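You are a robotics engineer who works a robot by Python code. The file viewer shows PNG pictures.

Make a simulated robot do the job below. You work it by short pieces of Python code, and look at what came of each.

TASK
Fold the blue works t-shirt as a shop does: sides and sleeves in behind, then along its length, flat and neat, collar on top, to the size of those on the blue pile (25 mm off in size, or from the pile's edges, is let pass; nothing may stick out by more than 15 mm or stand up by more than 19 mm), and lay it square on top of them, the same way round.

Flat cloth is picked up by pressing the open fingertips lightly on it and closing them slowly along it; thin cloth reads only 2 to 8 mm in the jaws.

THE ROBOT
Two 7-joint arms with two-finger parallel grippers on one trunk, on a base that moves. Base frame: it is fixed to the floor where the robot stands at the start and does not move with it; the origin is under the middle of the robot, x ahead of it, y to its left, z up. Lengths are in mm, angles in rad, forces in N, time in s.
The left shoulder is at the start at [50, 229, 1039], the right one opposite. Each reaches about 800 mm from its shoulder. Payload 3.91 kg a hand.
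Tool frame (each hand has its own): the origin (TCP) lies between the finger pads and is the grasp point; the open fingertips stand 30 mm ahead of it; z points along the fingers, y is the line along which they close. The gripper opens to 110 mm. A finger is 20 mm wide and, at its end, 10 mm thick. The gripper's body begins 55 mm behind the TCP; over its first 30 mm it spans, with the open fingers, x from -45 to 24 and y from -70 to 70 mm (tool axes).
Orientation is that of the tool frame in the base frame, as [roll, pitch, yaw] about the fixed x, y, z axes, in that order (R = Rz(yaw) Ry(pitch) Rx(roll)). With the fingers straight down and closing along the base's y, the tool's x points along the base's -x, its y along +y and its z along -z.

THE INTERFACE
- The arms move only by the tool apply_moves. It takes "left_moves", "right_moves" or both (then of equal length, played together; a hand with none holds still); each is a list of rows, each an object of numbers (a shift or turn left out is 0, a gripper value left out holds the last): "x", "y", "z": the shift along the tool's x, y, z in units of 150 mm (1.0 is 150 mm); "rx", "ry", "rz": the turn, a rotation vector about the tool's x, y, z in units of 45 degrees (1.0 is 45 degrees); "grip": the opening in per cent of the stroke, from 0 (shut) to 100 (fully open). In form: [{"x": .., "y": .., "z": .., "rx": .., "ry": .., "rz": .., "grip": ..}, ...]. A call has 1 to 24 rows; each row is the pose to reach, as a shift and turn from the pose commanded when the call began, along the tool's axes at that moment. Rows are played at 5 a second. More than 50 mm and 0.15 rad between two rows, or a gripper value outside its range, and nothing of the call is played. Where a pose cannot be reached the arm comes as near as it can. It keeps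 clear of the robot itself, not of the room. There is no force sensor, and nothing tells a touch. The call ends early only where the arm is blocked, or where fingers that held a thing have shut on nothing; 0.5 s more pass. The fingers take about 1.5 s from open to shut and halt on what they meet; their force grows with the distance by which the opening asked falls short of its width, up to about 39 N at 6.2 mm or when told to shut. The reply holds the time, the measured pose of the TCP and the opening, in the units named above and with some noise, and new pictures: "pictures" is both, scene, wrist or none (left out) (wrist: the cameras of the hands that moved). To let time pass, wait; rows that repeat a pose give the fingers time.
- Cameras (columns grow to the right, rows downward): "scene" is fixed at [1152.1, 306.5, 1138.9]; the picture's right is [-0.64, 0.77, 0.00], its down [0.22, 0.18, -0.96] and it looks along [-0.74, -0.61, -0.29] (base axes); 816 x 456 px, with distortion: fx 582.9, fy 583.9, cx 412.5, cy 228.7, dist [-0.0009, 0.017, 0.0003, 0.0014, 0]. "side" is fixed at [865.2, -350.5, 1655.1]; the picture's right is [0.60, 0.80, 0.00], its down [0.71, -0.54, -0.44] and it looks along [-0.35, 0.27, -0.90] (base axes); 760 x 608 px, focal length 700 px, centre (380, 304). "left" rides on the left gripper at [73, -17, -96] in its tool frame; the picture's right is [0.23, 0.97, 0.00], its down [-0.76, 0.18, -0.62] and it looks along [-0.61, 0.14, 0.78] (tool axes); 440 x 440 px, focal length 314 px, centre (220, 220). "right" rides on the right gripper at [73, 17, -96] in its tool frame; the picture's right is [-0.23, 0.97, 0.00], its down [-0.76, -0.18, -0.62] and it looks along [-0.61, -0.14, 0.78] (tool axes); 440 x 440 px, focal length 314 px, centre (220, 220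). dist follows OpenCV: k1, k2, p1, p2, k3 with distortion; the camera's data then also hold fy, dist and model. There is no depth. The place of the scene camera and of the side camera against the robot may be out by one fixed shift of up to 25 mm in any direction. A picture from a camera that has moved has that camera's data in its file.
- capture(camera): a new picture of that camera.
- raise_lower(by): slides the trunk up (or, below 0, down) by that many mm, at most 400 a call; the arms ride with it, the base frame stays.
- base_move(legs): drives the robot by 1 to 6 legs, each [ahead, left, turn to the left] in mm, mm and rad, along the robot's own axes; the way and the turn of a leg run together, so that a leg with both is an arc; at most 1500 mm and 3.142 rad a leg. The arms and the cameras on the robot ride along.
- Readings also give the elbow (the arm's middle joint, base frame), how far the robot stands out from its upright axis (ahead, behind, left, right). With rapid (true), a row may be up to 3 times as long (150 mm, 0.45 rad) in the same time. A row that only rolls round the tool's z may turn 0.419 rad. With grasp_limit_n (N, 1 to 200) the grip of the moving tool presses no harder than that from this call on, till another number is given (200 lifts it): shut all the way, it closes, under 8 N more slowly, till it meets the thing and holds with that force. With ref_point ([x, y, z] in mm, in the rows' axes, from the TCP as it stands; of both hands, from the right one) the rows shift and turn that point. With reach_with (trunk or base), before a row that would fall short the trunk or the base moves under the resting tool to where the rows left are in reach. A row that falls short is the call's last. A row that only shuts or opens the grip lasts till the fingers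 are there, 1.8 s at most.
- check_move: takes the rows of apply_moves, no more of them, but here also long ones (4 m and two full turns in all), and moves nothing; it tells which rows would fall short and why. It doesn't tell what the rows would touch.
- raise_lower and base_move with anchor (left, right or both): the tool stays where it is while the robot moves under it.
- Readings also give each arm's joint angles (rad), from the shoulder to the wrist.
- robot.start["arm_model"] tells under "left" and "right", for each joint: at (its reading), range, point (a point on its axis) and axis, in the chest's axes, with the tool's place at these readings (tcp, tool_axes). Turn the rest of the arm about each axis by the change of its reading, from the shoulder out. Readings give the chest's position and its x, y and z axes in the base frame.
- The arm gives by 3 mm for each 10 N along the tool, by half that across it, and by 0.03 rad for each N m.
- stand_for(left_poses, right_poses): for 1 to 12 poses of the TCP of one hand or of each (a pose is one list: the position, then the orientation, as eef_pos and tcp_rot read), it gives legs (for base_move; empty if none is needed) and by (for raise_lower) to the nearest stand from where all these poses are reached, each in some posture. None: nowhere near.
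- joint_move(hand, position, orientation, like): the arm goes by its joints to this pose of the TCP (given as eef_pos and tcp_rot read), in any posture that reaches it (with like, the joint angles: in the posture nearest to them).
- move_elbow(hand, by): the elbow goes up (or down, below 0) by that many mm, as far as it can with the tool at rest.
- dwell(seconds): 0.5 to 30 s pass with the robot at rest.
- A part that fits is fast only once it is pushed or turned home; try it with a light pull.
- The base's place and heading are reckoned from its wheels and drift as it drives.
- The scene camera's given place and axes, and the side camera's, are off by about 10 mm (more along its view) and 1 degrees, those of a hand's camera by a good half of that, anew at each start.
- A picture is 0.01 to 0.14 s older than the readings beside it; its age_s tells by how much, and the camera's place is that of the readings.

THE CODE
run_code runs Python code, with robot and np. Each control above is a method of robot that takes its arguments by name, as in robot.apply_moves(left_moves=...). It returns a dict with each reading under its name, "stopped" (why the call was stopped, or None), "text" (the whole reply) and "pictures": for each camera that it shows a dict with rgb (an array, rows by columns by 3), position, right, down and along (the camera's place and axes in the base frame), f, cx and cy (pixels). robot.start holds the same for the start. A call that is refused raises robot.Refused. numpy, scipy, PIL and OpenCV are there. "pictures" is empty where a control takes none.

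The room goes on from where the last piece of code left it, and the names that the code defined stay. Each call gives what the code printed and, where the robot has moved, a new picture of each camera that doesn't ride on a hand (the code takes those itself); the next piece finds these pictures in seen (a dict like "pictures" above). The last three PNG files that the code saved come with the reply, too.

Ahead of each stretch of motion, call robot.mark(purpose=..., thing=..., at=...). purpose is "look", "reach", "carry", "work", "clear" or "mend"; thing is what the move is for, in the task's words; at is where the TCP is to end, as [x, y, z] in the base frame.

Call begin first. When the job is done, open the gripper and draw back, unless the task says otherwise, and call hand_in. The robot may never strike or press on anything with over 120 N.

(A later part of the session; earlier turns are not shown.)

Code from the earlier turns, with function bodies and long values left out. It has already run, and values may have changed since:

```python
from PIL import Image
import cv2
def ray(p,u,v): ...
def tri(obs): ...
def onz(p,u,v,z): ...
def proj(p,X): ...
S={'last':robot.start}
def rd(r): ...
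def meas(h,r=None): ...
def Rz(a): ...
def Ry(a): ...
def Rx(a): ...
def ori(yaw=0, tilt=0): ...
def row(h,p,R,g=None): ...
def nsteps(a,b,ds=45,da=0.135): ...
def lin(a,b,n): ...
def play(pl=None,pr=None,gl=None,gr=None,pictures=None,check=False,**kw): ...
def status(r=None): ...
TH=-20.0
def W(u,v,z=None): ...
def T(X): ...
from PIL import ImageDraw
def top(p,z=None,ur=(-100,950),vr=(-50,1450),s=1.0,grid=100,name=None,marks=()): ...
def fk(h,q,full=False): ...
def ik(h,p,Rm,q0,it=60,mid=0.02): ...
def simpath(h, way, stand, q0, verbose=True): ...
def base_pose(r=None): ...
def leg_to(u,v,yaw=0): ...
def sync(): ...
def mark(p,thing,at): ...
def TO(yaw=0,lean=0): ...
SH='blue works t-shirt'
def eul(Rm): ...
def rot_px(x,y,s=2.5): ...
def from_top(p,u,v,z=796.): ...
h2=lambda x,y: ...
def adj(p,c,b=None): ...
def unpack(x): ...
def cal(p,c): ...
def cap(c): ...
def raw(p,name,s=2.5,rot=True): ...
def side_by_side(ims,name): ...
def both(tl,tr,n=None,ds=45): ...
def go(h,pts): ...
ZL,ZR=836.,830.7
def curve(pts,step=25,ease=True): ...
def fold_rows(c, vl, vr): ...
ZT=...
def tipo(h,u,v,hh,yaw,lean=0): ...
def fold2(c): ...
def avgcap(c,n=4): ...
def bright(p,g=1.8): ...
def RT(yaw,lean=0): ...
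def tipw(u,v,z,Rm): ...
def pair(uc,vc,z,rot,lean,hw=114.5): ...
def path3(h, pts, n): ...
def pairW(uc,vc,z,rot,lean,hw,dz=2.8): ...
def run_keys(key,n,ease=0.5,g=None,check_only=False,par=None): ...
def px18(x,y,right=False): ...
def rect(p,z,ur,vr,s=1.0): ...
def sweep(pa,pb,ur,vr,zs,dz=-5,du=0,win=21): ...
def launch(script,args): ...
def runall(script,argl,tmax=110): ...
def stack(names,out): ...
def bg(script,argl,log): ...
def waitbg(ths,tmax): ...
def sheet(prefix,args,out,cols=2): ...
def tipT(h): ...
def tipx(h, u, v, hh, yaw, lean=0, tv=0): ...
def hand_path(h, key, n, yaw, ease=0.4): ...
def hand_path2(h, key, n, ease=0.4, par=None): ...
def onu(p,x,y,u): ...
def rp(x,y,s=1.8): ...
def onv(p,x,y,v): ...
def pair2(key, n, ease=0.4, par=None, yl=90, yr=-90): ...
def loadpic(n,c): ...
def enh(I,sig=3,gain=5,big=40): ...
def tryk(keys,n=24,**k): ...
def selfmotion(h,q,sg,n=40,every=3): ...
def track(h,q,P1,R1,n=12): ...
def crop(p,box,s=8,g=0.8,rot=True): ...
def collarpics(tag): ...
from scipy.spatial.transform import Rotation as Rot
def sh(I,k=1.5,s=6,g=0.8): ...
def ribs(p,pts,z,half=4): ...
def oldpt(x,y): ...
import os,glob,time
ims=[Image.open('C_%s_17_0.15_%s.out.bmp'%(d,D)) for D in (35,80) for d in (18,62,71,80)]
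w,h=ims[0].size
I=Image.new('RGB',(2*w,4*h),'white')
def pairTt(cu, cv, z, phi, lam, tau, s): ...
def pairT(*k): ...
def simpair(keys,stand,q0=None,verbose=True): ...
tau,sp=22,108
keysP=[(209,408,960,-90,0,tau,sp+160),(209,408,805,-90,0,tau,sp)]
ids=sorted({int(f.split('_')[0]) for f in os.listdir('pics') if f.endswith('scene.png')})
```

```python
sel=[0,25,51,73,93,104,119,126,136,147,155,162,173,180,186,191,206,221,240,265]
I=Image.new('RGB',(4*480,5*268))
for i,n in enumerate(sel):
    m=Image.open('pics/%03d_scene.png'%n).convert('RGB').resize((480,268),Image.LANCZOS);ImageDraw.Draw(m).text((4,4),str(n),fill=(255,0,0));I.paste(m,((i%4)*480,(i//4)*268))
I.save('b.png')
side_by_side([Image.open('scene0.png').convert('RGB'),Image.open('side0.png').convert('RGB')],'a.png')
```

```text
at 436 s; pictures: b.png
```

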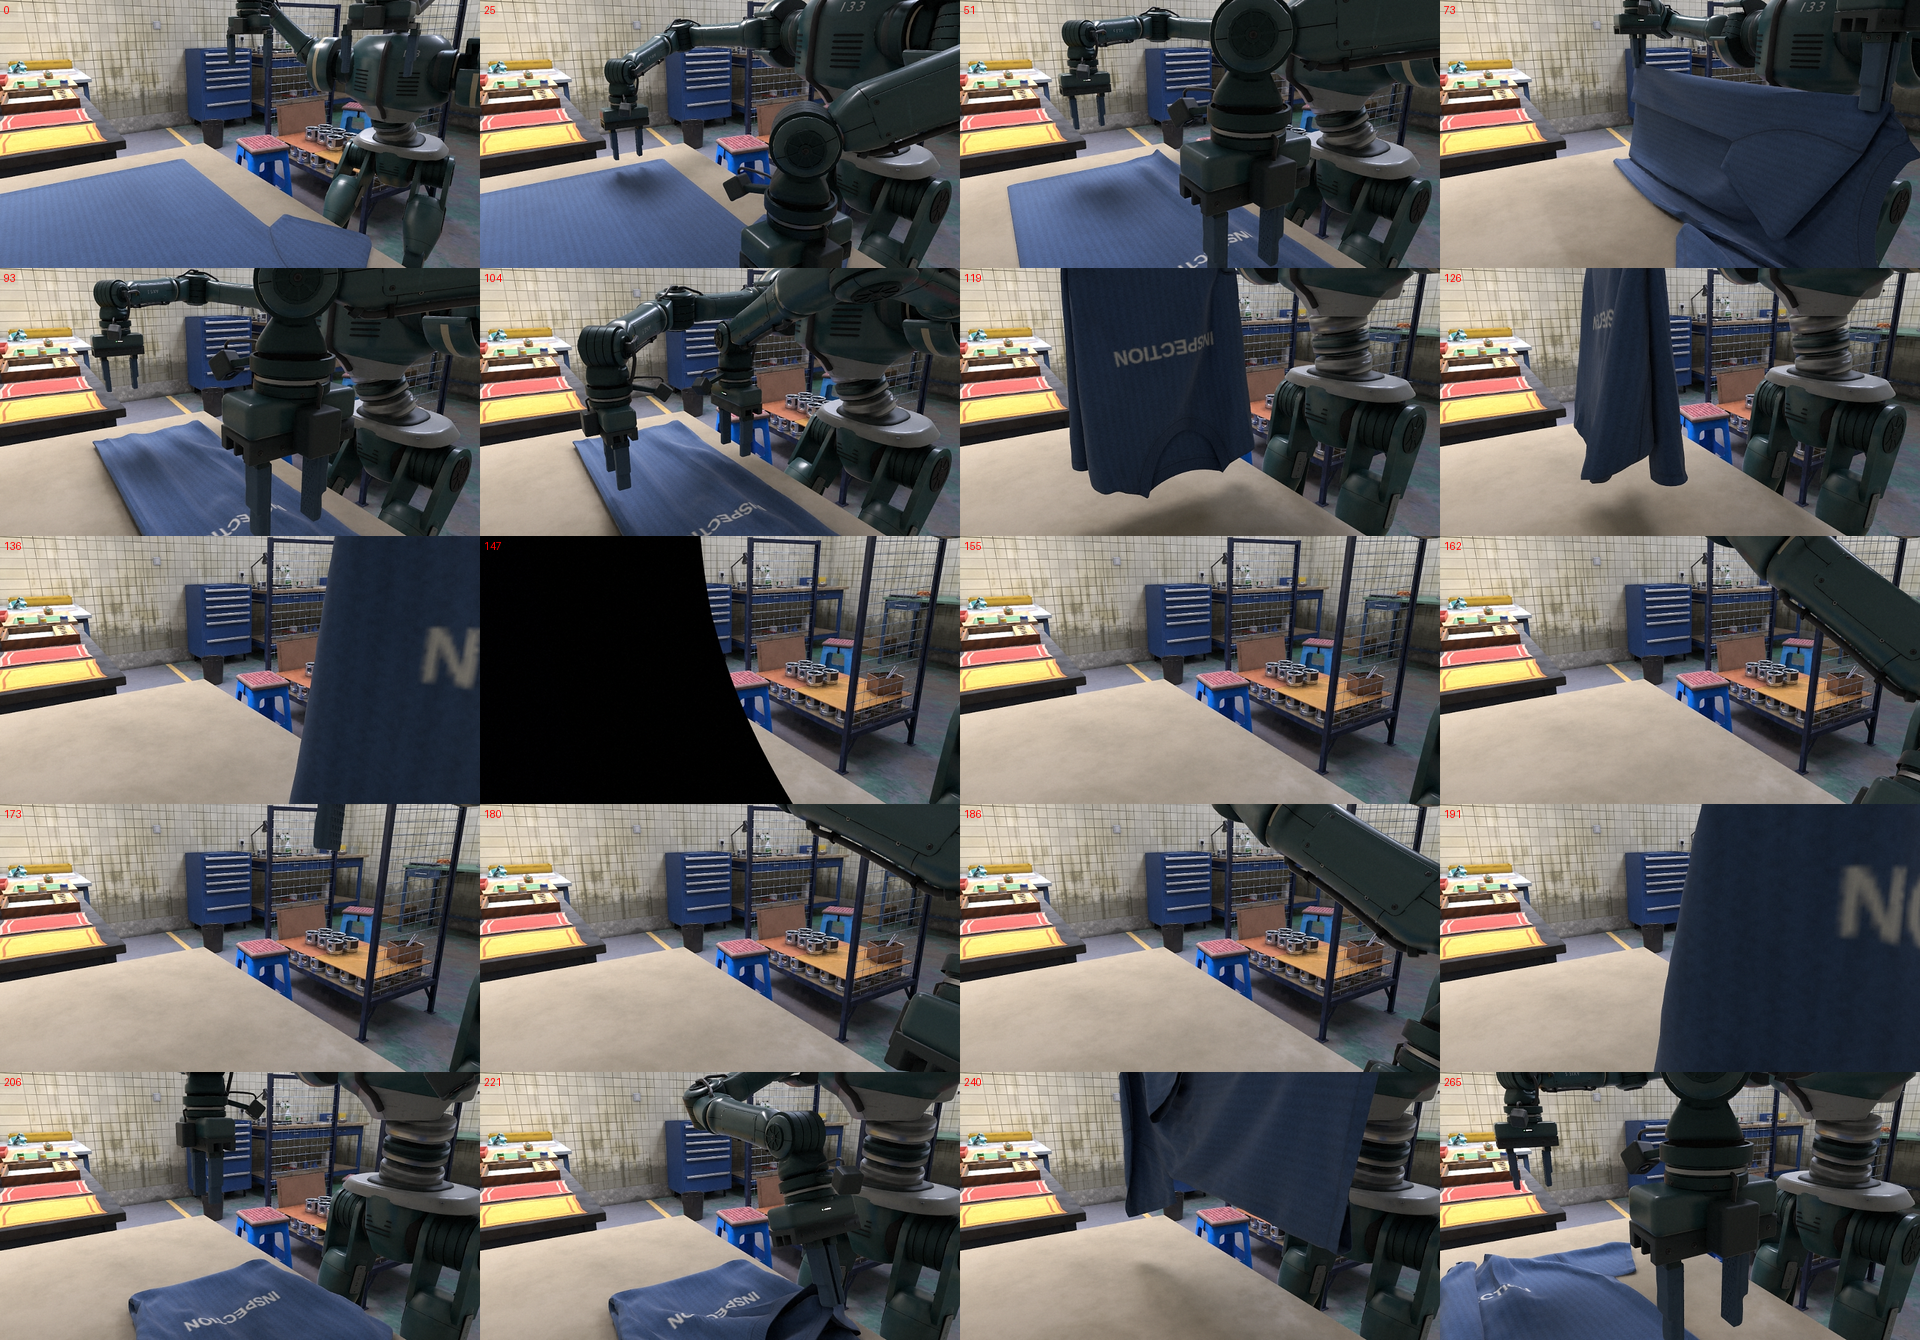

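```python
tau,sp=22,108
for zc in (1100,):
    print('--- pinch, chest',zc)
    q=simpair([(209,408,880,-90,0,tau,sp+30),(209,408,805,-90,0,tau,sp)],(-242.7,337.5,zc,0))
    z1=805+1276-zc
    print('--- lift')
    q2=simpair([(209,408,z1,-90,0,tau,sp),(200,408,1060,-86,0,tau,sp),(195,408,1120,-75,0,tau,sp),(200,405,1165,-55,5,tau,sp),(220,395,1205,-28,18,tau,sp),(260,380,1228,0,35,tau,sp)],(-242.7,337.5,1276,0),q)
print('--- lay')
for st in [(-205,890,1276,6),(-205,940,1276,3),(-205,1000,1276,0)]:
    print(st)
    simpair([(300,st[1]+45,1228,0,35,tau,sp),(480,1014,1225,0,60,tau,sp),(630,1014,1203,0,78,tau,sp),(600,1014,1150,0,72,tau,sp),(485,1014,1040,0,58,tau,sp),(385,1014,945,0,47,tau,sp),(300,1014,885,0,40,tau,sp),(256,1014,873,0,38,tau,sp)],st,q2)
```

```text
rgin 0.33 [1.68, 0.22, -1.83, 1.04, -1.06, 1.68, -2.29] elb [ 112.7  615.  1305.6]
left [ 258.   424.9 1150.8] err 0 worst 0 ang 0.00 margin 0.31 [1.81, 0.31, -1.82, 1.13, -0.96, 1.7, -2.08] elb [ 101.5  641.9 1341. ]
left [ 252.   444.4 1195.7] err 0 worst 0 ang 0.00 margin 0.45 [1.91, 0.49, -1.82, 1.31, -0.87, 1.56, -1.77] elb [  75.3  695.7 1365.1]
left [ 243.   456.6 1234.5] err 0 worst 0 ang 0.00 margin 0.78 [2.01, 0.76, -1.78, 1.67, -0.99, 1.22, -1.27] elb [  25.   764.8 1374.9]
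left [ 244.   445.2 1253.8] err 0 worst 0 ang 0.00 margin 0.50 [2.14, 0.82, -1.83, 2.01, -1.56, 0.96, -0.43] elb [  -0.3  780.7 1392.6]
right [ 143.8  408.  1006.5] err 0 worst 0 ang 0.00 margin 0.43 [1.52, 0.03, -1.83, 1.8, -2.06, 1.43, 1.86] elb [ 117.1  119.8 1255.2]
right [ 134.9  403.4 1085.5] err 0 worst 0 ang 0.00 margin 0.47 [1.7, 0.07, -1.72, 1.9, -1.87, 1.47, 1.8] elb [ 115.7  107.  1313.3]
right [ 132.   391.1 1145.5] err 0 worst 0 ang 0.00 margin 0.54 [1.83, 0.17, -1.64, 1.97, -1.73, 1.44, 1.57] elb [ 106.6   77.  1353.3]
right [ 145.2  369.6 1190.4] err 0 worst 0 ang 0.00 margin 0.53 [1.93, 0.28, -1.61, 1.98, -1.61, 1.39, 1.1] elb [  91.2   41.6 1382.9]
right [ 181.8  341.4 1229.2] err 0 worst 0 ang 0.00 margin 0.55 [2.01, 0.4, -1.62, 1.96, -1.6, 1.33, 0.46] elb [  73.1    4.9 1399. ]
right [ 244.   314.8 1248.5] err 0 worst 0 ang 0.00 margin 0.58 [1.94, 0.58, -1.61, 1.93, -1.74, 1.11, -0.23] elb [  59.6  -44.5 1373.3]
--- lay
(-205, 890, 1276, 6)
left [ 284.  1000.2 1253.8] err 0 worst 0 ang 0.00 margin 0.61 [2.07, 0.69, -1.77, 1.91, -1.54, 0.94, -0.5] elb [  24.1 1326.6 1393.1]
left [ 455.9 1079.2 1241.9] err 0 worst 0 ang 0.00 margin 0.84 [1.79, 0.65, -1.73, 1.43, -1.81, 0.53, -0.89] elb [  55.1 1320.1 1327.9]
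left [ 602.8 1079.2 1211.8] err 0 worst 0 ang 0.00 margin 0.16 [1.47, 0.02, -1.02, 0.2, -1.1, 0.4, -2.56] elb [ 129.9 1145.8 1256.4]
left [ 573.5 1079.2 1161.6] err 0 worst 0 ang 0.00 margin 0.64 [1.41, 0.27, -1.4, 0.67, -1.36, 0.27, -1.87] elb [ 113.3 1217.6 1231.9]
left [ 461.4 1079.2 1057.7] err 0 worst 0 ang 0.00 margin 0.66 [1.36, 0.6, -1.64, 1.31, -2.2, 0.34, -0.77] elb [  64.4 1307.  1218.9]
left [ 364.7 1079.2  967. ] err 0 worst 0 ang 0.00 margin 0.48 [1.13, 0.74, -1.56, 1.59, -2.38, 0.48, -0.63] elb [  18.7 1339.5 1173.8]
left [ 282.1 1079.2  909.3] err 0 worst 0 ang 0.00 margin 0.35 [0.91, 0.84, -1.48, 1.76, -2.51, 0.56, -0.56] elb [ -26.  1357.5 1141.9]
left [ 238.9 1079.2  897.9] err 0 worst 0 ang 0.00 margin 0.27 [0.79, 0.9, -1.41, 1.88, -2.59, 0.61, -0.52] elb [ -54.4 1367.9 1131.4]
right [ 284.   869.8 1248.5] err 0 worst 0 ang 0.00 margin 0.50 [1.96, 0.71, -1.62, 2.01, -1.76, 1.15, -0.18] elb [ 117.5  506.3 1368.9]
right [ 455.9  948.8 1236.6] err 0 worst 0 ang 0.00 margin 0.55 [1.77, 0.36, -1.71, 1.44, -2.31, 0.83, -0.22] elb [ 168.4  609.2 1333.3]
right [ 602.8  948.8 1206.5] err 0 worst 0 ang 0.00 margin 0.31 [1.56, -0.01, -1.76, 0.5, -2.55, 0.24, -0.32] elb [ 174.3  722.5 1269.2]
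right [ 573.5  948.8 1156.3] err 0 worst 0 ang 0.00 margin 0.20 [1.51, 0.11, -1.71, 0.77, -2.66, 0.38, -0.22] elb [ 177.9  686.7 1253.9]
right [ 461.4  948.8 1052.4] err 0 worst 0 ang 0.00 margin 0.13 [1.4, 0.31, -1.73, 1.31, -2.74, 0.69, -0.02] elb [ 171.   622.9 1220.2]
right [364.7 948.8 961.7] err 0 worst 0 ang 0.00 margin 0.07 [1.26, 0.37, -1.78, 1.54, -2.79, 0.82, 0.13] elb [ 157.7  604.9 1180.9]
right [282.1 948.8 904. ] err 1 worst 1 ang 0.01 margin 0.00 [1.16, 0.38, -1.85, 1.68, -2.86, 0.91, 0.27] elb [ 145.2  600.  1151.6]
right [238.9 948.8 892.6] err 8 worst 8 ang 0.05 margin 0.00 [1.16, 0.37, -1.93, 1.78, -2.86, 0.99, 0.38] elb [ 145.3  602.1 1150.6]
(-205, 940, 1276, 3)
left [ 284.  1050.2 1253.8] err 0 worst 0 ang 0.00 margin 0.56 [2.09, 0.76, -1.79, 1.96, -1.56, 0.96, -0.47] elb [  31.7 1381.1 1389.9]
left [ 455.9 1079.2 1241.9] err 0 worst 0 ang 0.00 margin 0.81 [1.81, 0.63, -1.76, 1.5, -1.99, 0.57, -0.65] elb [  79.4 1351.  1334.5]
left [ 602.8 1079.2 1211.8] err 0 worst 0 ang 0.00 margin 0.51 [1.48, 0.18, -1.41, 0.54, -1.32, 0.21, -1.91] elb [ 138.5 1222.  1252.1]
left [ 573.5 1079.2 1161.6] err 0 worst 0 ang 0.00 margin 0.70 [1.57, 0.29, -1.85, 0.81, -1.77, 0.1, -1.05] elb [ 131.  1258.6 1271.5]
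left [ 461.4 1079.2 1057.7] err 0 worst 0 ang 0.00 margin 0.44 [1.27, 0.58, -1.5, 1.38, -2.42, 0.47, -0.62] elb [  82.5 1338.9 1197.8]
left [ 364.7 1079.2  967. ] err 0 worst 0 ang 0.00 margin 0.32 [1.04, 0.71, -1.45, 1.64, -2.54, 0.6, -0.51] elb [  39.2 1368.2 1152.8]
left [ 282.1 1079.2  909.3] err 0 worst 0 ang 0.00 margin 0.21 [0.82, 0.78, -1.38, 1.81, -2.65, 0.68, -0.45] elb [  -5.  1384.3 1118.4]
left [ 238.9 1079.2  897.9] err 0 worst 0 ang 0.00 margin 0.14 [0.68, 0.83, -1.32, 1.92, -2.72, 0.74, -0.43] elb [ -32.7 1393.4 1105.4]
right [ 284.   919.8 1248.5] err 0 worst 0 ang 0.00 margin 0.55 [1.95, 0.64, -1.61, 1.97, -1.75, 1.13, -0.2] elb [ 108.5  558.3 1370.9]
right [ 455.9  948.8 1236.6] err 0 worst 0 ang 0.00 margin 0.59 [1.76, 0.42, -1.69, 1.48, -2.28, 0.78, -0.3] elb [ 148.4  620.1 1328.6]
right [ 602.8  948.8 1206.5] err 0 worst 0 ang 0.00 margin 0.40 [1.55, 0.05, -1.71, 0.56, -2.46, 0.2, -0.47] elb [ 166.7  735.6 1267.6]
right [ 573.5  948.8 1156.3] err 0 worst 0 ang 0.00 margin 0.26 [1.47, 0.16, -1.61, 0.81, -2.6, 0.35, -0.4] elb [ 165.6  700.3 1243.6]
right [ 461.4  948.8 1052.4] err 0 worst 0 ang 0.00 margin 0.15 [1.29, 0.38, -1.56, 1.35, -2.72, 0.67, -0.23] elb [ 145.5  632.3 1194.9]
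right [364.7 948.8 961.7] err 0 worst 0 ang 0.00 margin 0.08 [1.13, 0.46, -1.6, 1.59, -2.78, 0.8, -0.1] elb [ 121.6  608.6 1151.9]
right [282.1 948.8 904. ] err 2 worst 2 ang 0.01 margin 0.00 [0.99, 0.5, -1.64, 1.74, -2.86, 0.89, 0.01] elb [  98.   596.8 1119. ]
right [238.9 948.8 892.6] err 11 worst 11 ang 0.07 margin 0.00 [0.95, 0.51, -1.68, 1.84, -2.86, 0.96, 0.09] elb [  89.8  590.7 1111.3]
(-205, 1000, 1276, 0)
left [ 284.  1110.2 1253.8] err 0 worst 0 ang 0.00 margin 0.51 [2.11, 0.83, -1.8, 2.0, -1.57, 0.98, -0.44] elb [  39.2 1445.1 1385.8]
left [ 455.9 1079.2 1241.9] err 0 worst 0 ang 0.00 margin 0.73 [1.83, 0.57, -1.77, 1.53, -2.14, 0.64, -0.44] elb [ 108.9 1379.5 1340.8]
left [ 602.8 1079.2 1211.8] err 0 worst 0 ang 0.00 margin 0.57 [1.62, 0.17, -1.89, 0.64, -2.11, 0.07, -0.66] elb [ 153.7 1261.9 1285.7]
left [ 573.5 1079.2 1161.6] err 0 worst 0 ang 0.00 margin 0.51 [1.47, 0.29, -1.59, 0.87, -2.35, 0.26, -0.67] elb [ 146.2 1298.8 1246.4]
left [ 461.4 1079.2 1057.7] err 0 worst 0 ang 0.00 margin 0.28 [1.22, 0.53, -1.43, 1.41, -2.58, 0.59, -0.49] elb [ 106.9 1367.9 1183.2]
left [ 364.7 1079.2  967. ] err 0 worst 0 ang 0.00 margin 0.19 [1.0, 0.63, -1.41, 1.66, -2.67, 0.72, -0.38] elb [  68.2 1394.8 1137.5]
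left [ 282.1 1079.2  909.3] err 0 worst 0 ang 0.00 margin 0.09 [0.79, 0.68, -1.37, 1.82, -2.77, 0.8, -0.33] elb [  27.4 1409.6 1101.1]
left [ 238.9 1079.2  897.9] err 0 worst 0 ang 0.00 margin 0.02 [0.67, 0.72, -1.33, 1.93, -2.84, 0.86, -0.3] elb [   2.5 1417.9 1086.3]
right [ 284.   979.8 1248.5] err 0 worst 0 ang 0.00 margin 0.60 [1.94, 0.57, -1.61, 1.92, -1.74, 1.11, -0.23] elb [  99.3  620.7 1372.3]
right [ 455.9  948.8 1236.6] err 0 worst 0 ang 0.00 margin 0.65 [1.74, 0.51, -1.67, 1.5, -2.21, 0.71, -0.43] elb [ 121.9  638.  1322.4]
right [ 602.8  948.8 1206.5] err 0 worst 0 ang 0.00 margin 0.50 [1.58, 0.1, -1.81, 0.58, -2.15, 0.11, -0.69] elb [ 155.5  760.5 1274.8]
right [ 573.5  948.8 1156.3] err 0 worst 0 ang 0.00 margin 0.44 [1.45, 0.22, -1.57, 0.83, -2.43, 0.28, -0.62] elb [ 149.9  723.1 1240.1]
right [ 461.4  948.8 1052.4] err 0 worst 0 ang 0.00 margin 0.23 [1.22, 0.45, -1.44, 1.38, -2.63, 0.62, -0.44] elb [ 115.2  652.8 1178.5]
right [364.7 948.8 961.7] err 0 worst 0 ang 0.00 margin 0.15 [1.01, 0.55, -1.44, 1.62, -2.72, 0.75, -0.33] elb [  79.4  626.1 1132.5]
right [282.1 948.8 904. ] err 0 worst 0 ang 0.00 margin 0.05 [0.82, 0.6, -1.42, 1.78, -2.82, 0.83, -0.26] elb [  41.8  611.4 1096.2]
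right [238.9 948.8 892.6] err 3 worst 3 ang 0.02 margin 0.00 [0.71, 0.64, -1.39, 1.89, -2.86, 0.89, -0.24] elb [  18.9  603.  1080.9]
at 436 s; pictures: none, as the robot has not moved
```

```python
vM=408;uC=209;hP=187
def approach(tau,sp,n=18):
    ul,ur=uC+sp/2,uC-sp/2
    kl=[(285,690,162.4,90,0,0),(282,560,178,45,-tau*.5,0),(ul+8,452,hP,8,-tau*.95,0),(ul,vM,hP,0,-tau,0)]
    kr=[(285,118,167.6,-90,0,0),(205,250,180,-135,tau*.5,0),(ur-2,364,hP,-172,tau*.95,0),(ur,vM,hP,-180,tau,0)]
    par=[0,.48,.86,1]
    return hand_path2('left',kl,n,0.6,par),hand_path2('right',kr,n,0.6,par)
for tau,sp in[(22,108),(18,108),(14,108),(22,96),(10,90)]:
    pl,pr=approach(tau,sp)
    dc=[np.linalg.norm((a[0]+a[1]@[73,-17,-96])-(b[0]+b[1]@[73,17,-96])) for a,b in zip(pl,pr)]
    print(tau,sp,'cam dist',np.round(dc[-6:]),play(pl,pr,55,55,check=True)[:400])
```

```text
22 108 cam dist [121. 105.  90.  78.  71.  67.] every row is in reach
18 108 cam dist [112.  93.  75.  61.  51.  47.] every row is in reach
14 108 cam dist [105.  84.  63.  45.  33.  28.] every row is in reach
22 96 cam dist [115.  97.  80.  67.  59.  55.] every row is in reach
10 90 cam dist [99. 76. 53. 33. 17. 11.] every row is in reach
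at 436 s; pictures: scene, side
```

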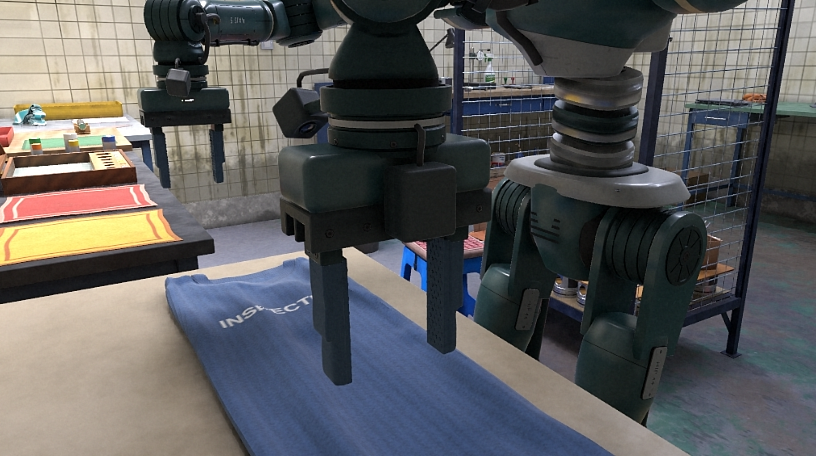

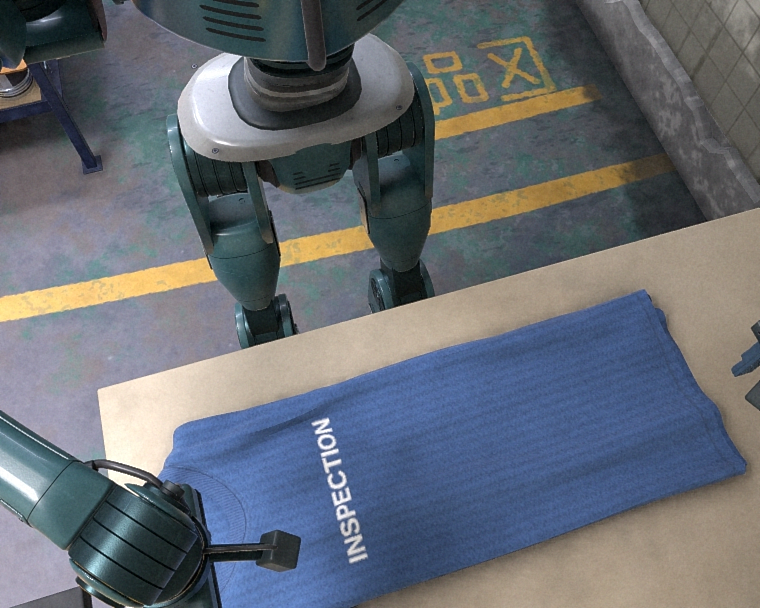

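```python
sd,sc,l,r_=S['afterA']
def drawgrid(p,h,box,s):
    P0,R0=meas(h);I=crop(p,box,s,0.55,False);d=ImageDraw.Draw(I)
    yy=17 if h=='right' else -17
    def px(q): 
        a=proj(p,(P0+R0@np.array(q,float))[None])[0];return ((a[0]-box[0]+.5)*s,(a[1]-box[1]+.5)*s)
    for x in (0,60,80,100,120):
        d.line([px((x,yy,-60)),px((x,yy,-160))],fill=(255,255,0));d.text(px((x,yy,-60)),'x%d'%x,fill=(255,255,0))
    for z in (-80,-100,-120,-140):
        d.line([px((0,yy,z)),px((120,yy,z))],fill=(0,255,255));d.text(px((120,yy,z)),'z%d'%z,fill=(0,255,255))
    c=px((73,yy,-96));d.ellipse([c[0]-4,c[1]-4,c[0]+4,c[1]+4],fill=(255,0,0))
    for y in(-30,30):
        c=px((0,y,30));d.ellipse([c[0]-4,c[1]-4,c[0]+4,c[1]+4],fill=(255,0,255))
    return I
side_by_side([drawgrid(sd,'right',(130,470,340,608),4.5),drawgrid(sc,'left',(240,20,500,400),2.8)],'a.png')
```

```text
at 436 s; pictures: a.png
```

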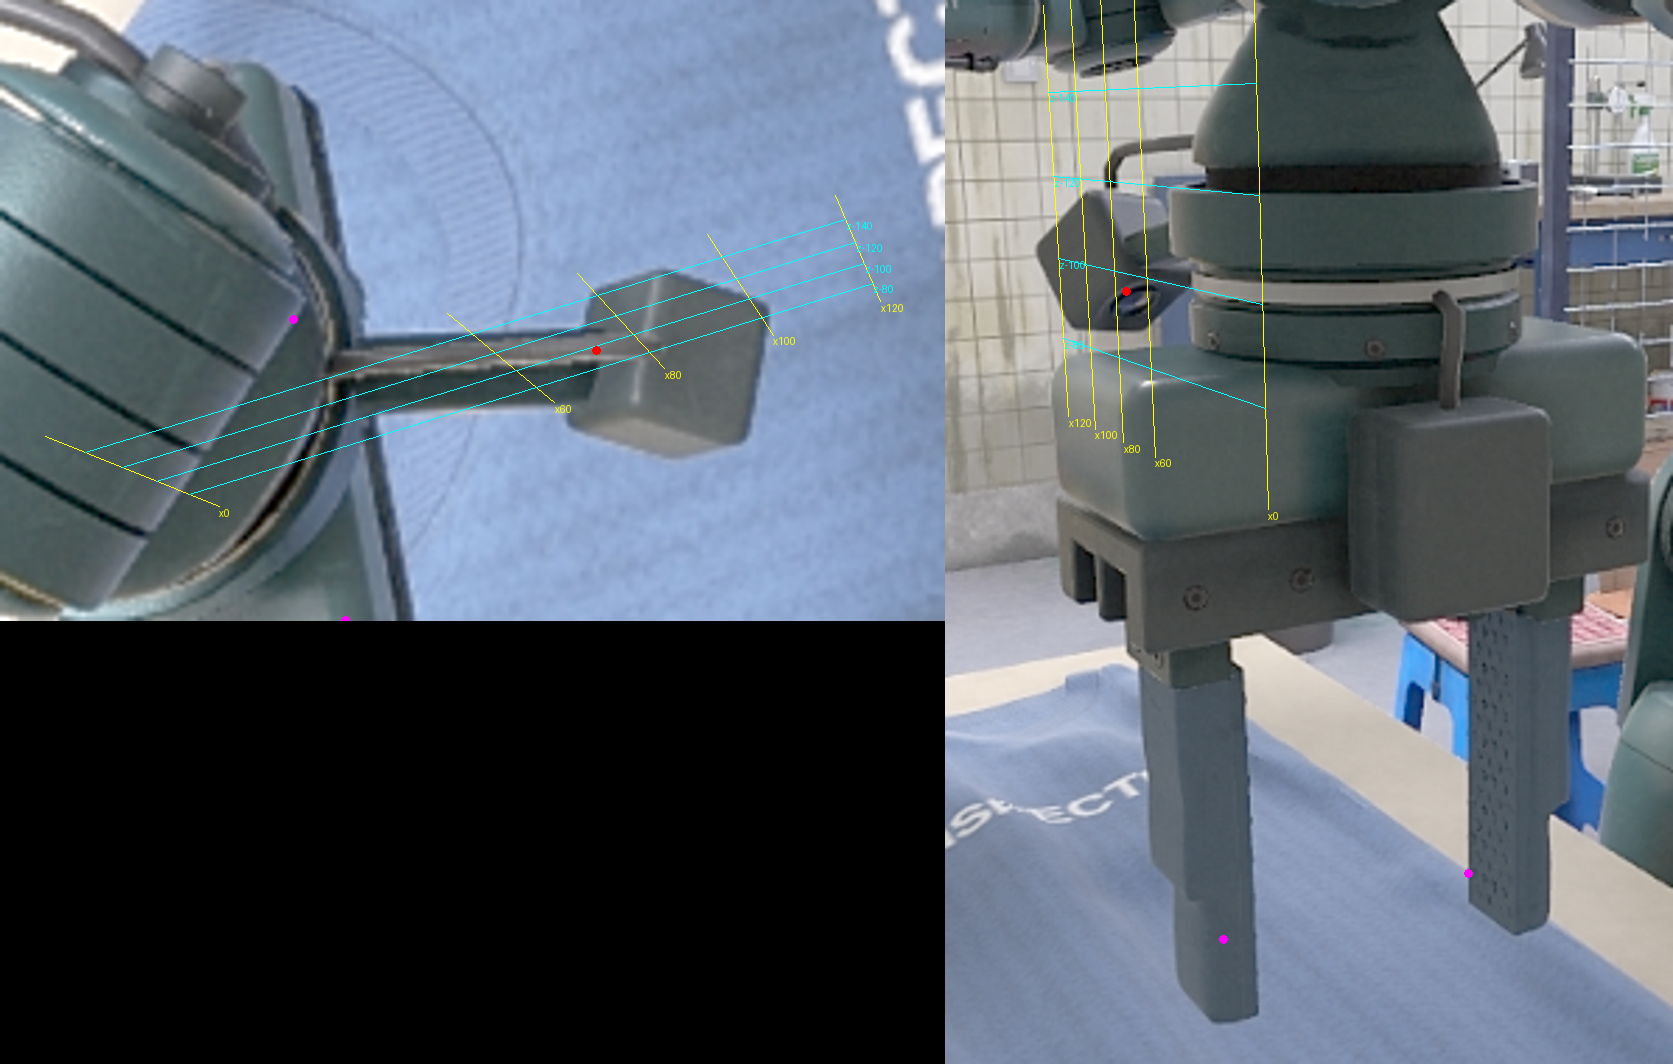

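```python
tau,sp=23,110
mark('reach',SH,W(uC,vM,833))
pl,pr=approach(tau,sp)
r=play(pl,pr,55,55);status()
sd=avgcap('side',4);sc=avgcap('scene',5);l=avgcap('left',2);r_=avgcap('right',2)
S['preM']=(sd,sc,l,r_)
side_by_side([raw(l,None,1.6),raw(r_,None,1.6)],'b.png')
Image.fromarray(np.clip((sc['rgb'][230:456,130:630]/255.)**0.75*255,0,255).astype('u1')).resize((1750,791),Image.LANCZOS).save('a.png')
top(sd,ZT+10,(-20,400),(0,800),1.7,50,'c.png')
```

```text
left [ 800.8 -171.6 1020.4] err [ 0.2  0.3 -0.2] ang 0.003 grip 60.8 q [1.477, 0.152, -1.689, 0.88, -1.29, 1.709, -2.409] elb [714.0, 55.2, 1242.9]
right [ 676.8 -126.  1014.2] err [ 1.6  0.3 -1.1] ang 0.004 grip 60.5 q [1.227, 0.052, -1.548, 1.81, -2.304, 1.712, 1.696] elb [534.1, -392.1, 1171.0]
t 440.3 base [289.4, -60.9, -0.35] chest [290.2, -62.2, 1275.1]
at 440 s; pictures: scene, side, b.png, a.png, c.png
```

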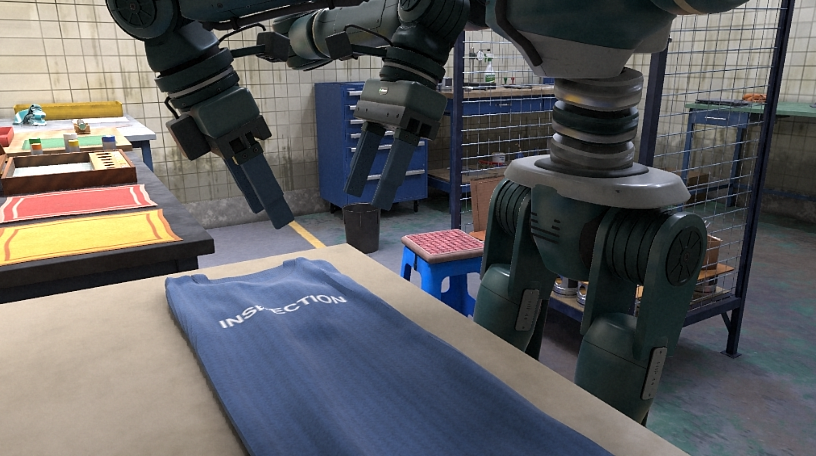

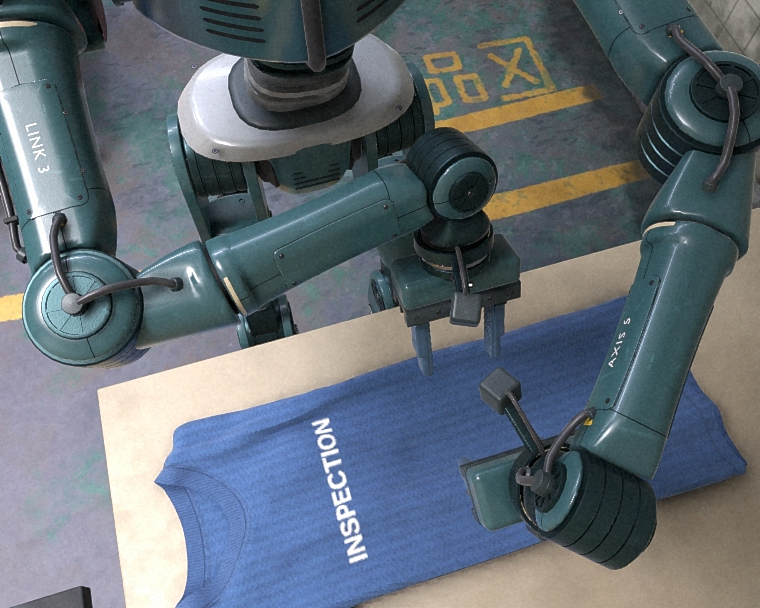

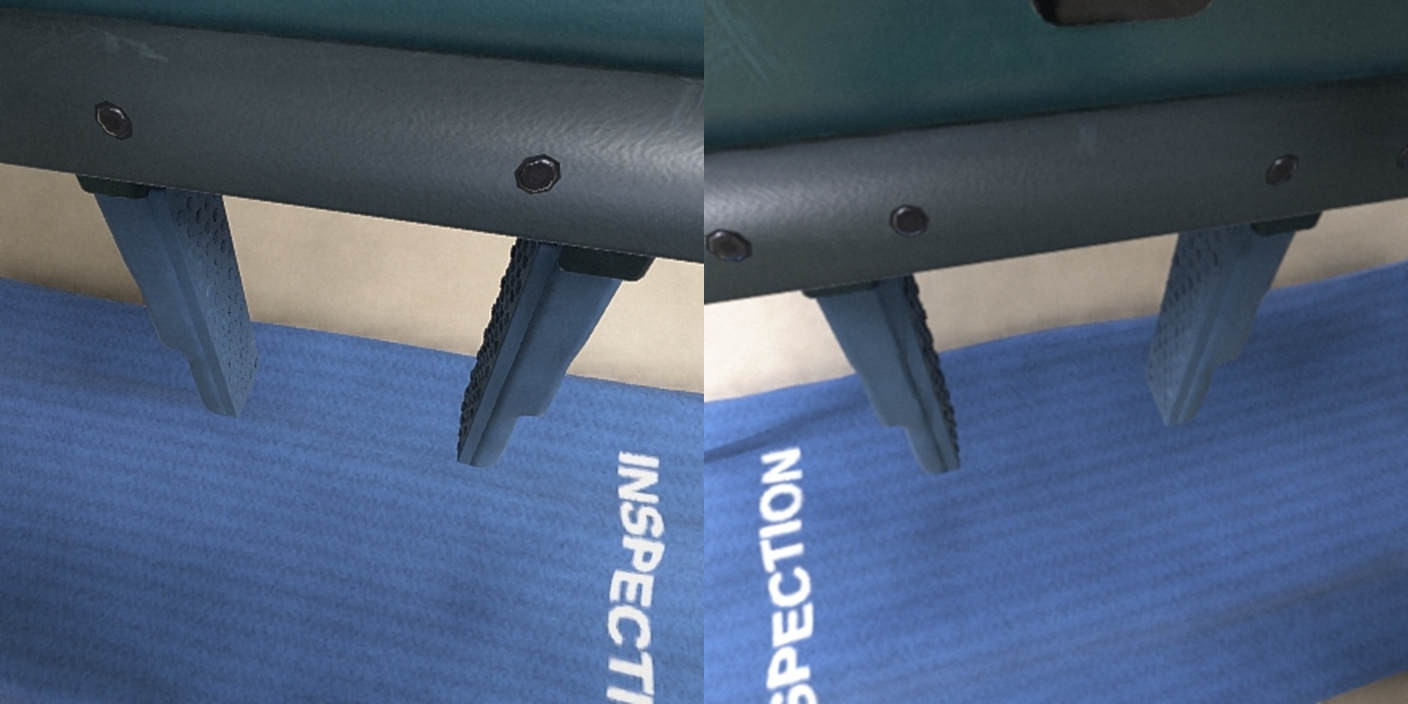

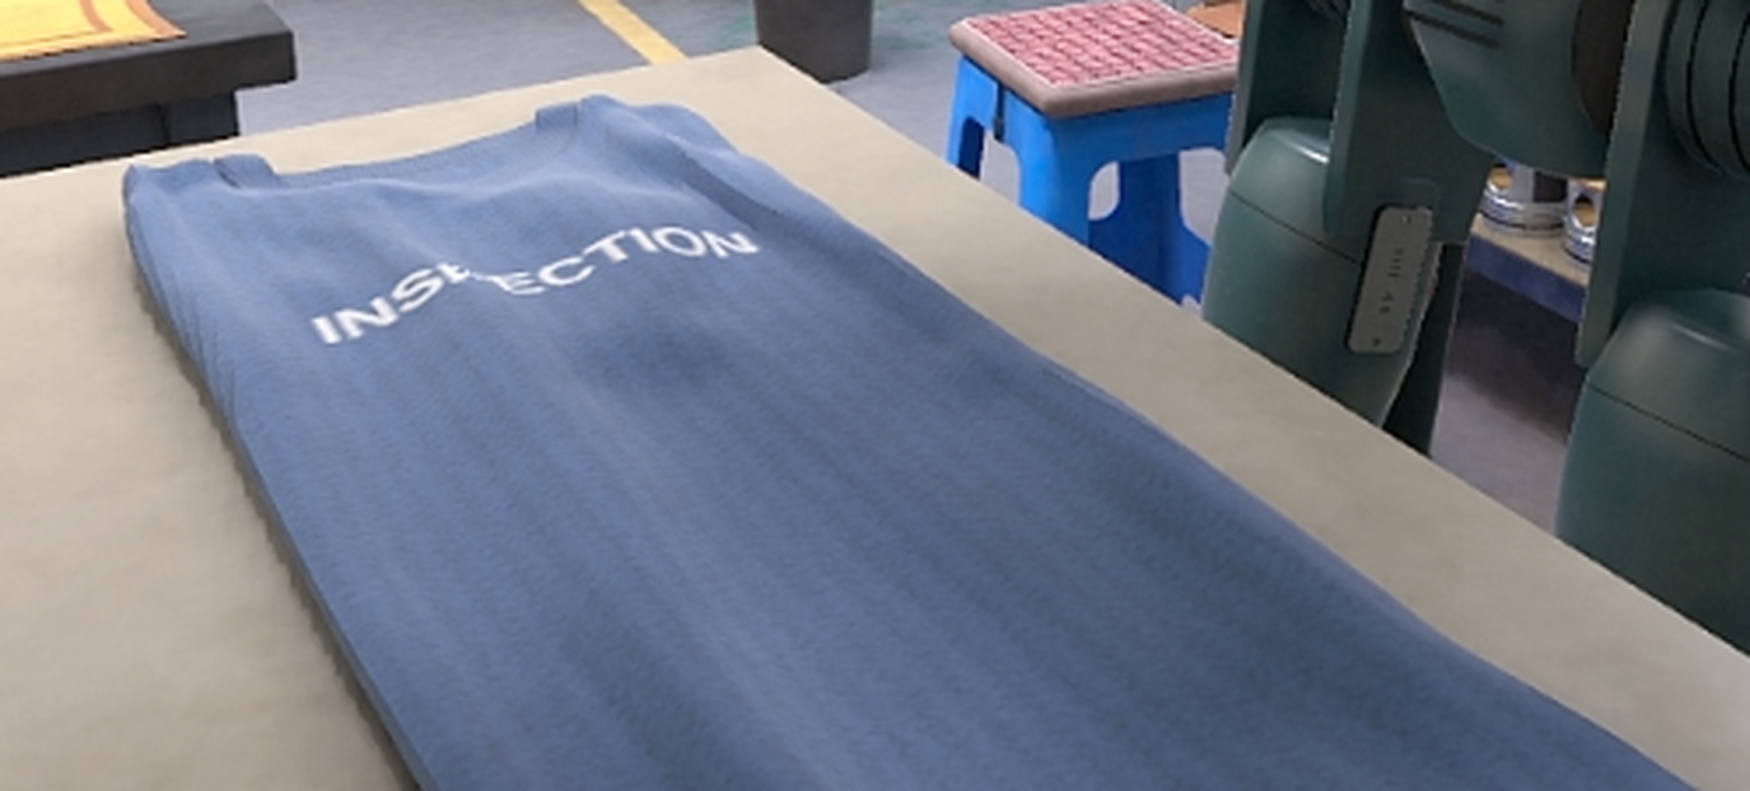

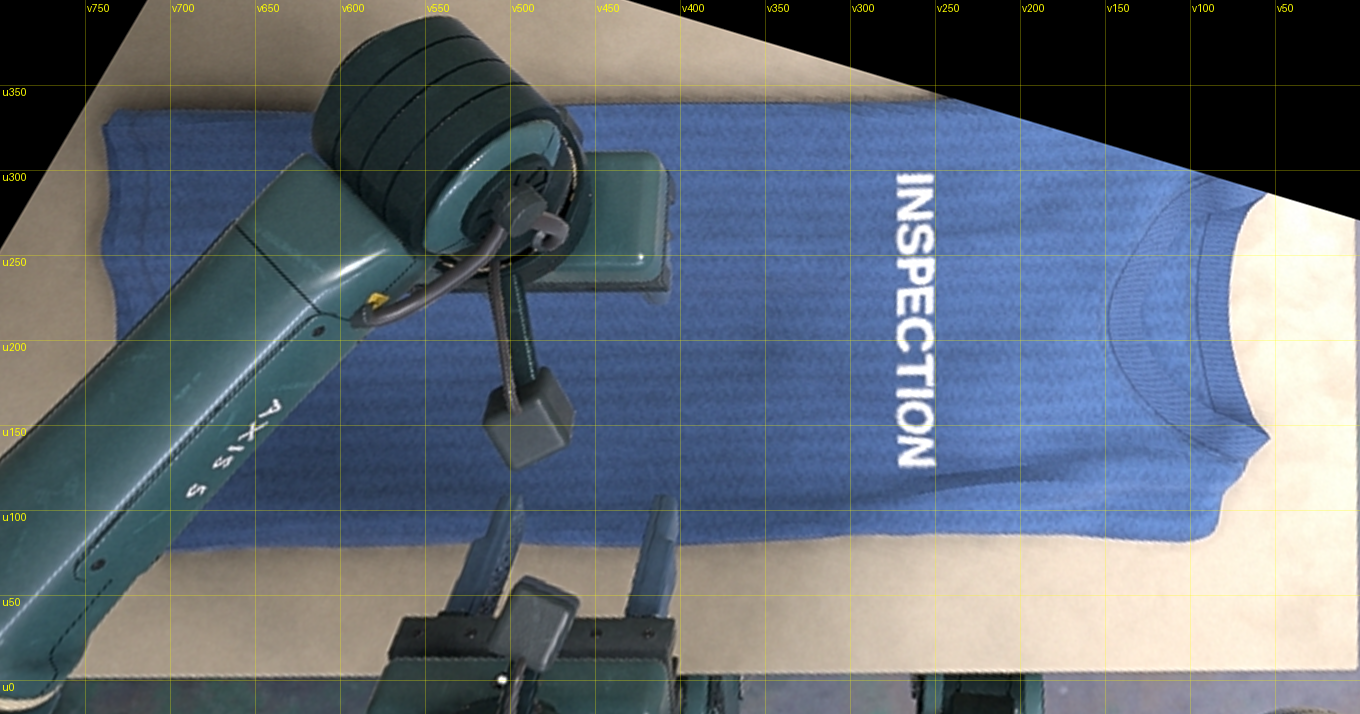

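```python
r=rd(robot.raise_lower(by=-150));print(r['stopped']);sync();status()
sd=avgcap('side',3);l=avgcap('left',3);r_=avgcap('right',3)
for h in('left','right'):
    p,Rm=meas(h);print(h,'tip',T(p+30*Rm[:,2]))
mk=[(uC+sp/2,vM-30),(uC+sp/2,vM+30),(uC-sp/2,vM-30),(uC-sp/2,vM+30)]
a=top(r_,ZT+9,(40,380),(270,550),2.6,50,marks=mk);b=top(l,ZT+9,(40,380),(270,550),2.6,50,marks=mk)
side_by_side([b,a],'a.png')
```

```text
None
left [ 800.4 -171.6  870.8] err [0. 0. 0.] ang 0.0 grip 60.8 q [1.475, 0.154, -1.684, 0.881, -1.293, 1.71, -2.407] elb [714.0, 56.0, 1093.0]
right [ 676.8 -125.9  865.2] err [0. 0. 0.] ang 0.0 grip 60.5 q [1.229, 0.052, -1.546, 1.812, -2.302, 1.712, 1.695] elb [533.9, -392.1, 1021.1]
t 442.8 base [289.4, -60.9, -0.35] chest [290.0, -62.2, 1125.0]
left tip [263.7 408.1 843.2]
right tip [155.3 408.9 837.6]
at 443 s; pictures: scene, side, a.png
```

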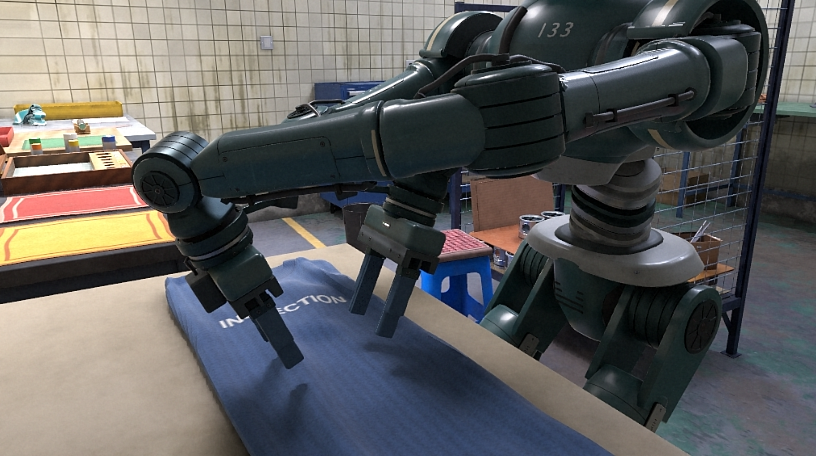

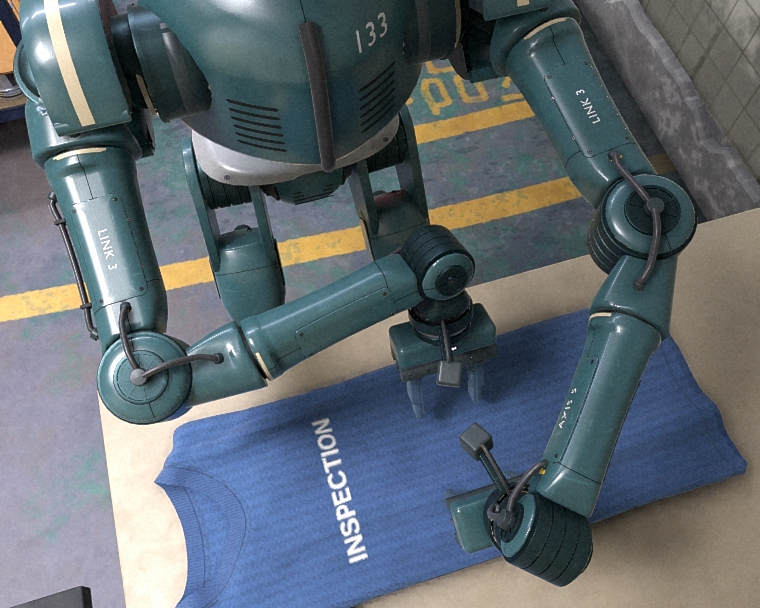

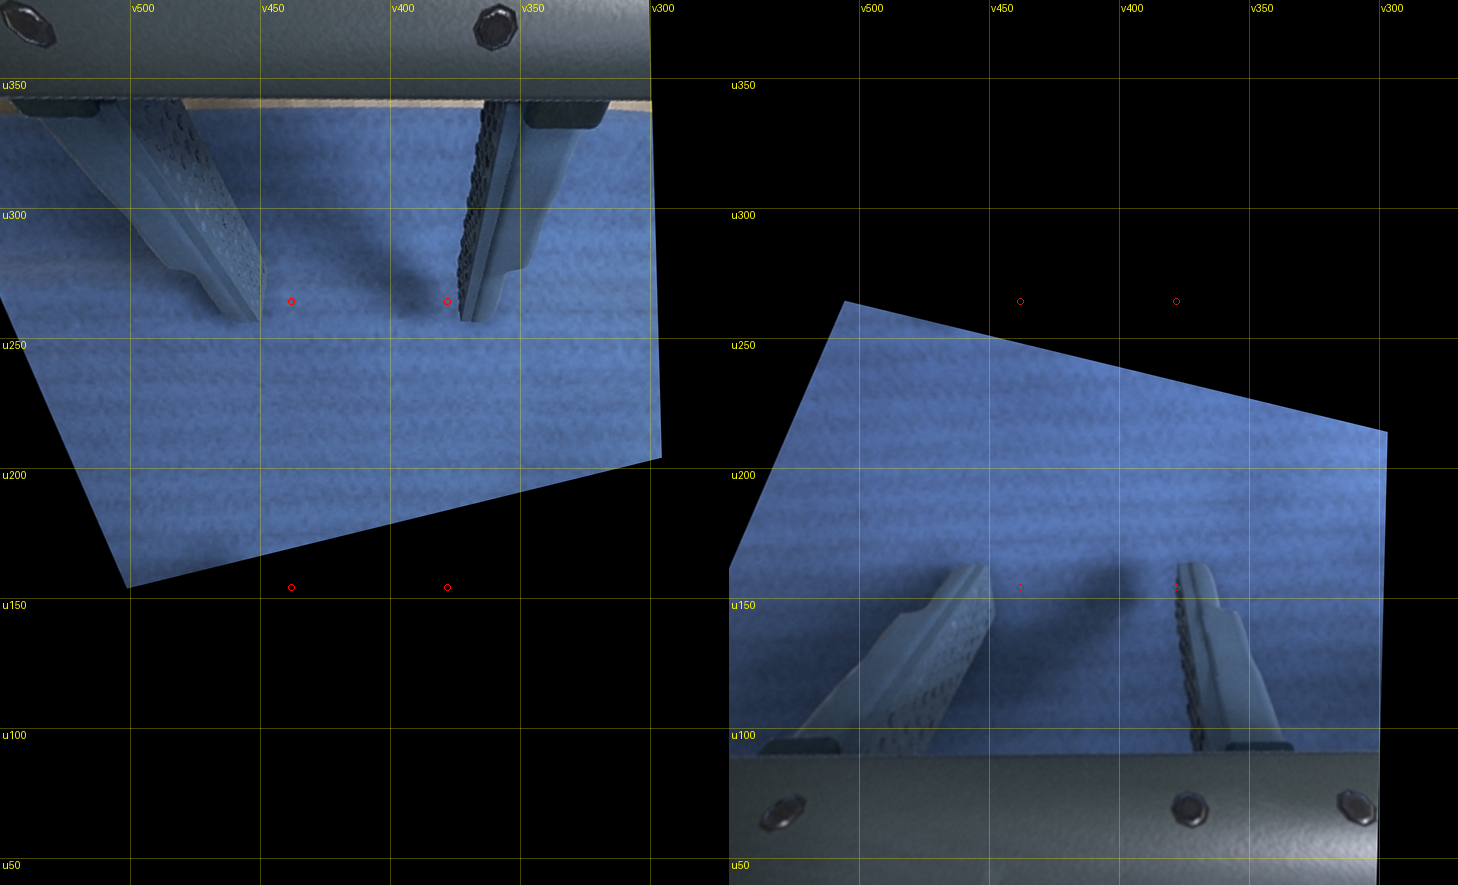

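```python
l=avgcap('left',8);r_=avgcap('right',8)
from scipy.ndimage import gaussian_filter as gf
def tex(p,z,ur,vr,s=2):
    g=np.array(top(p,z,ur,vr,s,0)).astype(float).mean(2);return gf(g,1.2)-gf(g,7)
for z in (812,815,818):
  for vr in[(345,395),(395,445),(440,480)]:
    A=tex(l,z,(190,260),(vr[0]-12,vr[1]+12));B=tex(r_,z,(190,260),(vr[0]-12,vr[1]+12))
    # template from right, rows u 205..228
    y0,y1=(260-226)*2,(260-204)*2
    t=B[y0:y1,24:-24].astype('f4');res=cv2.matchTemplate(A[y0-24:y1+24].astype('f4'),t,cv2.TM_CCOEFF_NORMED)
    iy,ix=np.unravel_index(res.argmax(),res.shape);print(z,vr,'left-right du %.1f dv %.1f'%(-(iy-24)/2,-(ix-24)/2),round(float(res.max()),2))
_,_,l0,r0=S['preM']
a=top(l0,ZT+13,(60,360),(220,520),3,50);b=top(r0,ZT+13,(60,360),(220,520),3,50);side_by_side([a,b],'a.png')
side_by_side([crop(l,(80,160,380,320),3,0.6),crop(r_,(60,160,360,320),3,0.6)],'b.png')
```

```text
812 (345, 395) left-right du 3.5 dv -7.5 0.49
812 (395, 445) left-right du 4.5 dv -5.5 0.82
812 (440, 480) left-right du 5.5 dv -4.0 0.89
815 (345, 395) left-right du 5.0 dv -7.5 0.44
815 (395, 445) left-right du 5.5 dv -5.5 0.82
815 (440, 480) left-right du 6.5 dv -4.0 0.88
818 (345, 395) left-right du 6.0 dv -7.5 0.4
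818 (395, 445) left-right du 6.5 dv -5.5 0.81
818 (440, 480) left-right du 7.5 dv -3.5 0.87
at 443 s; pictures: a.png, b.png
```

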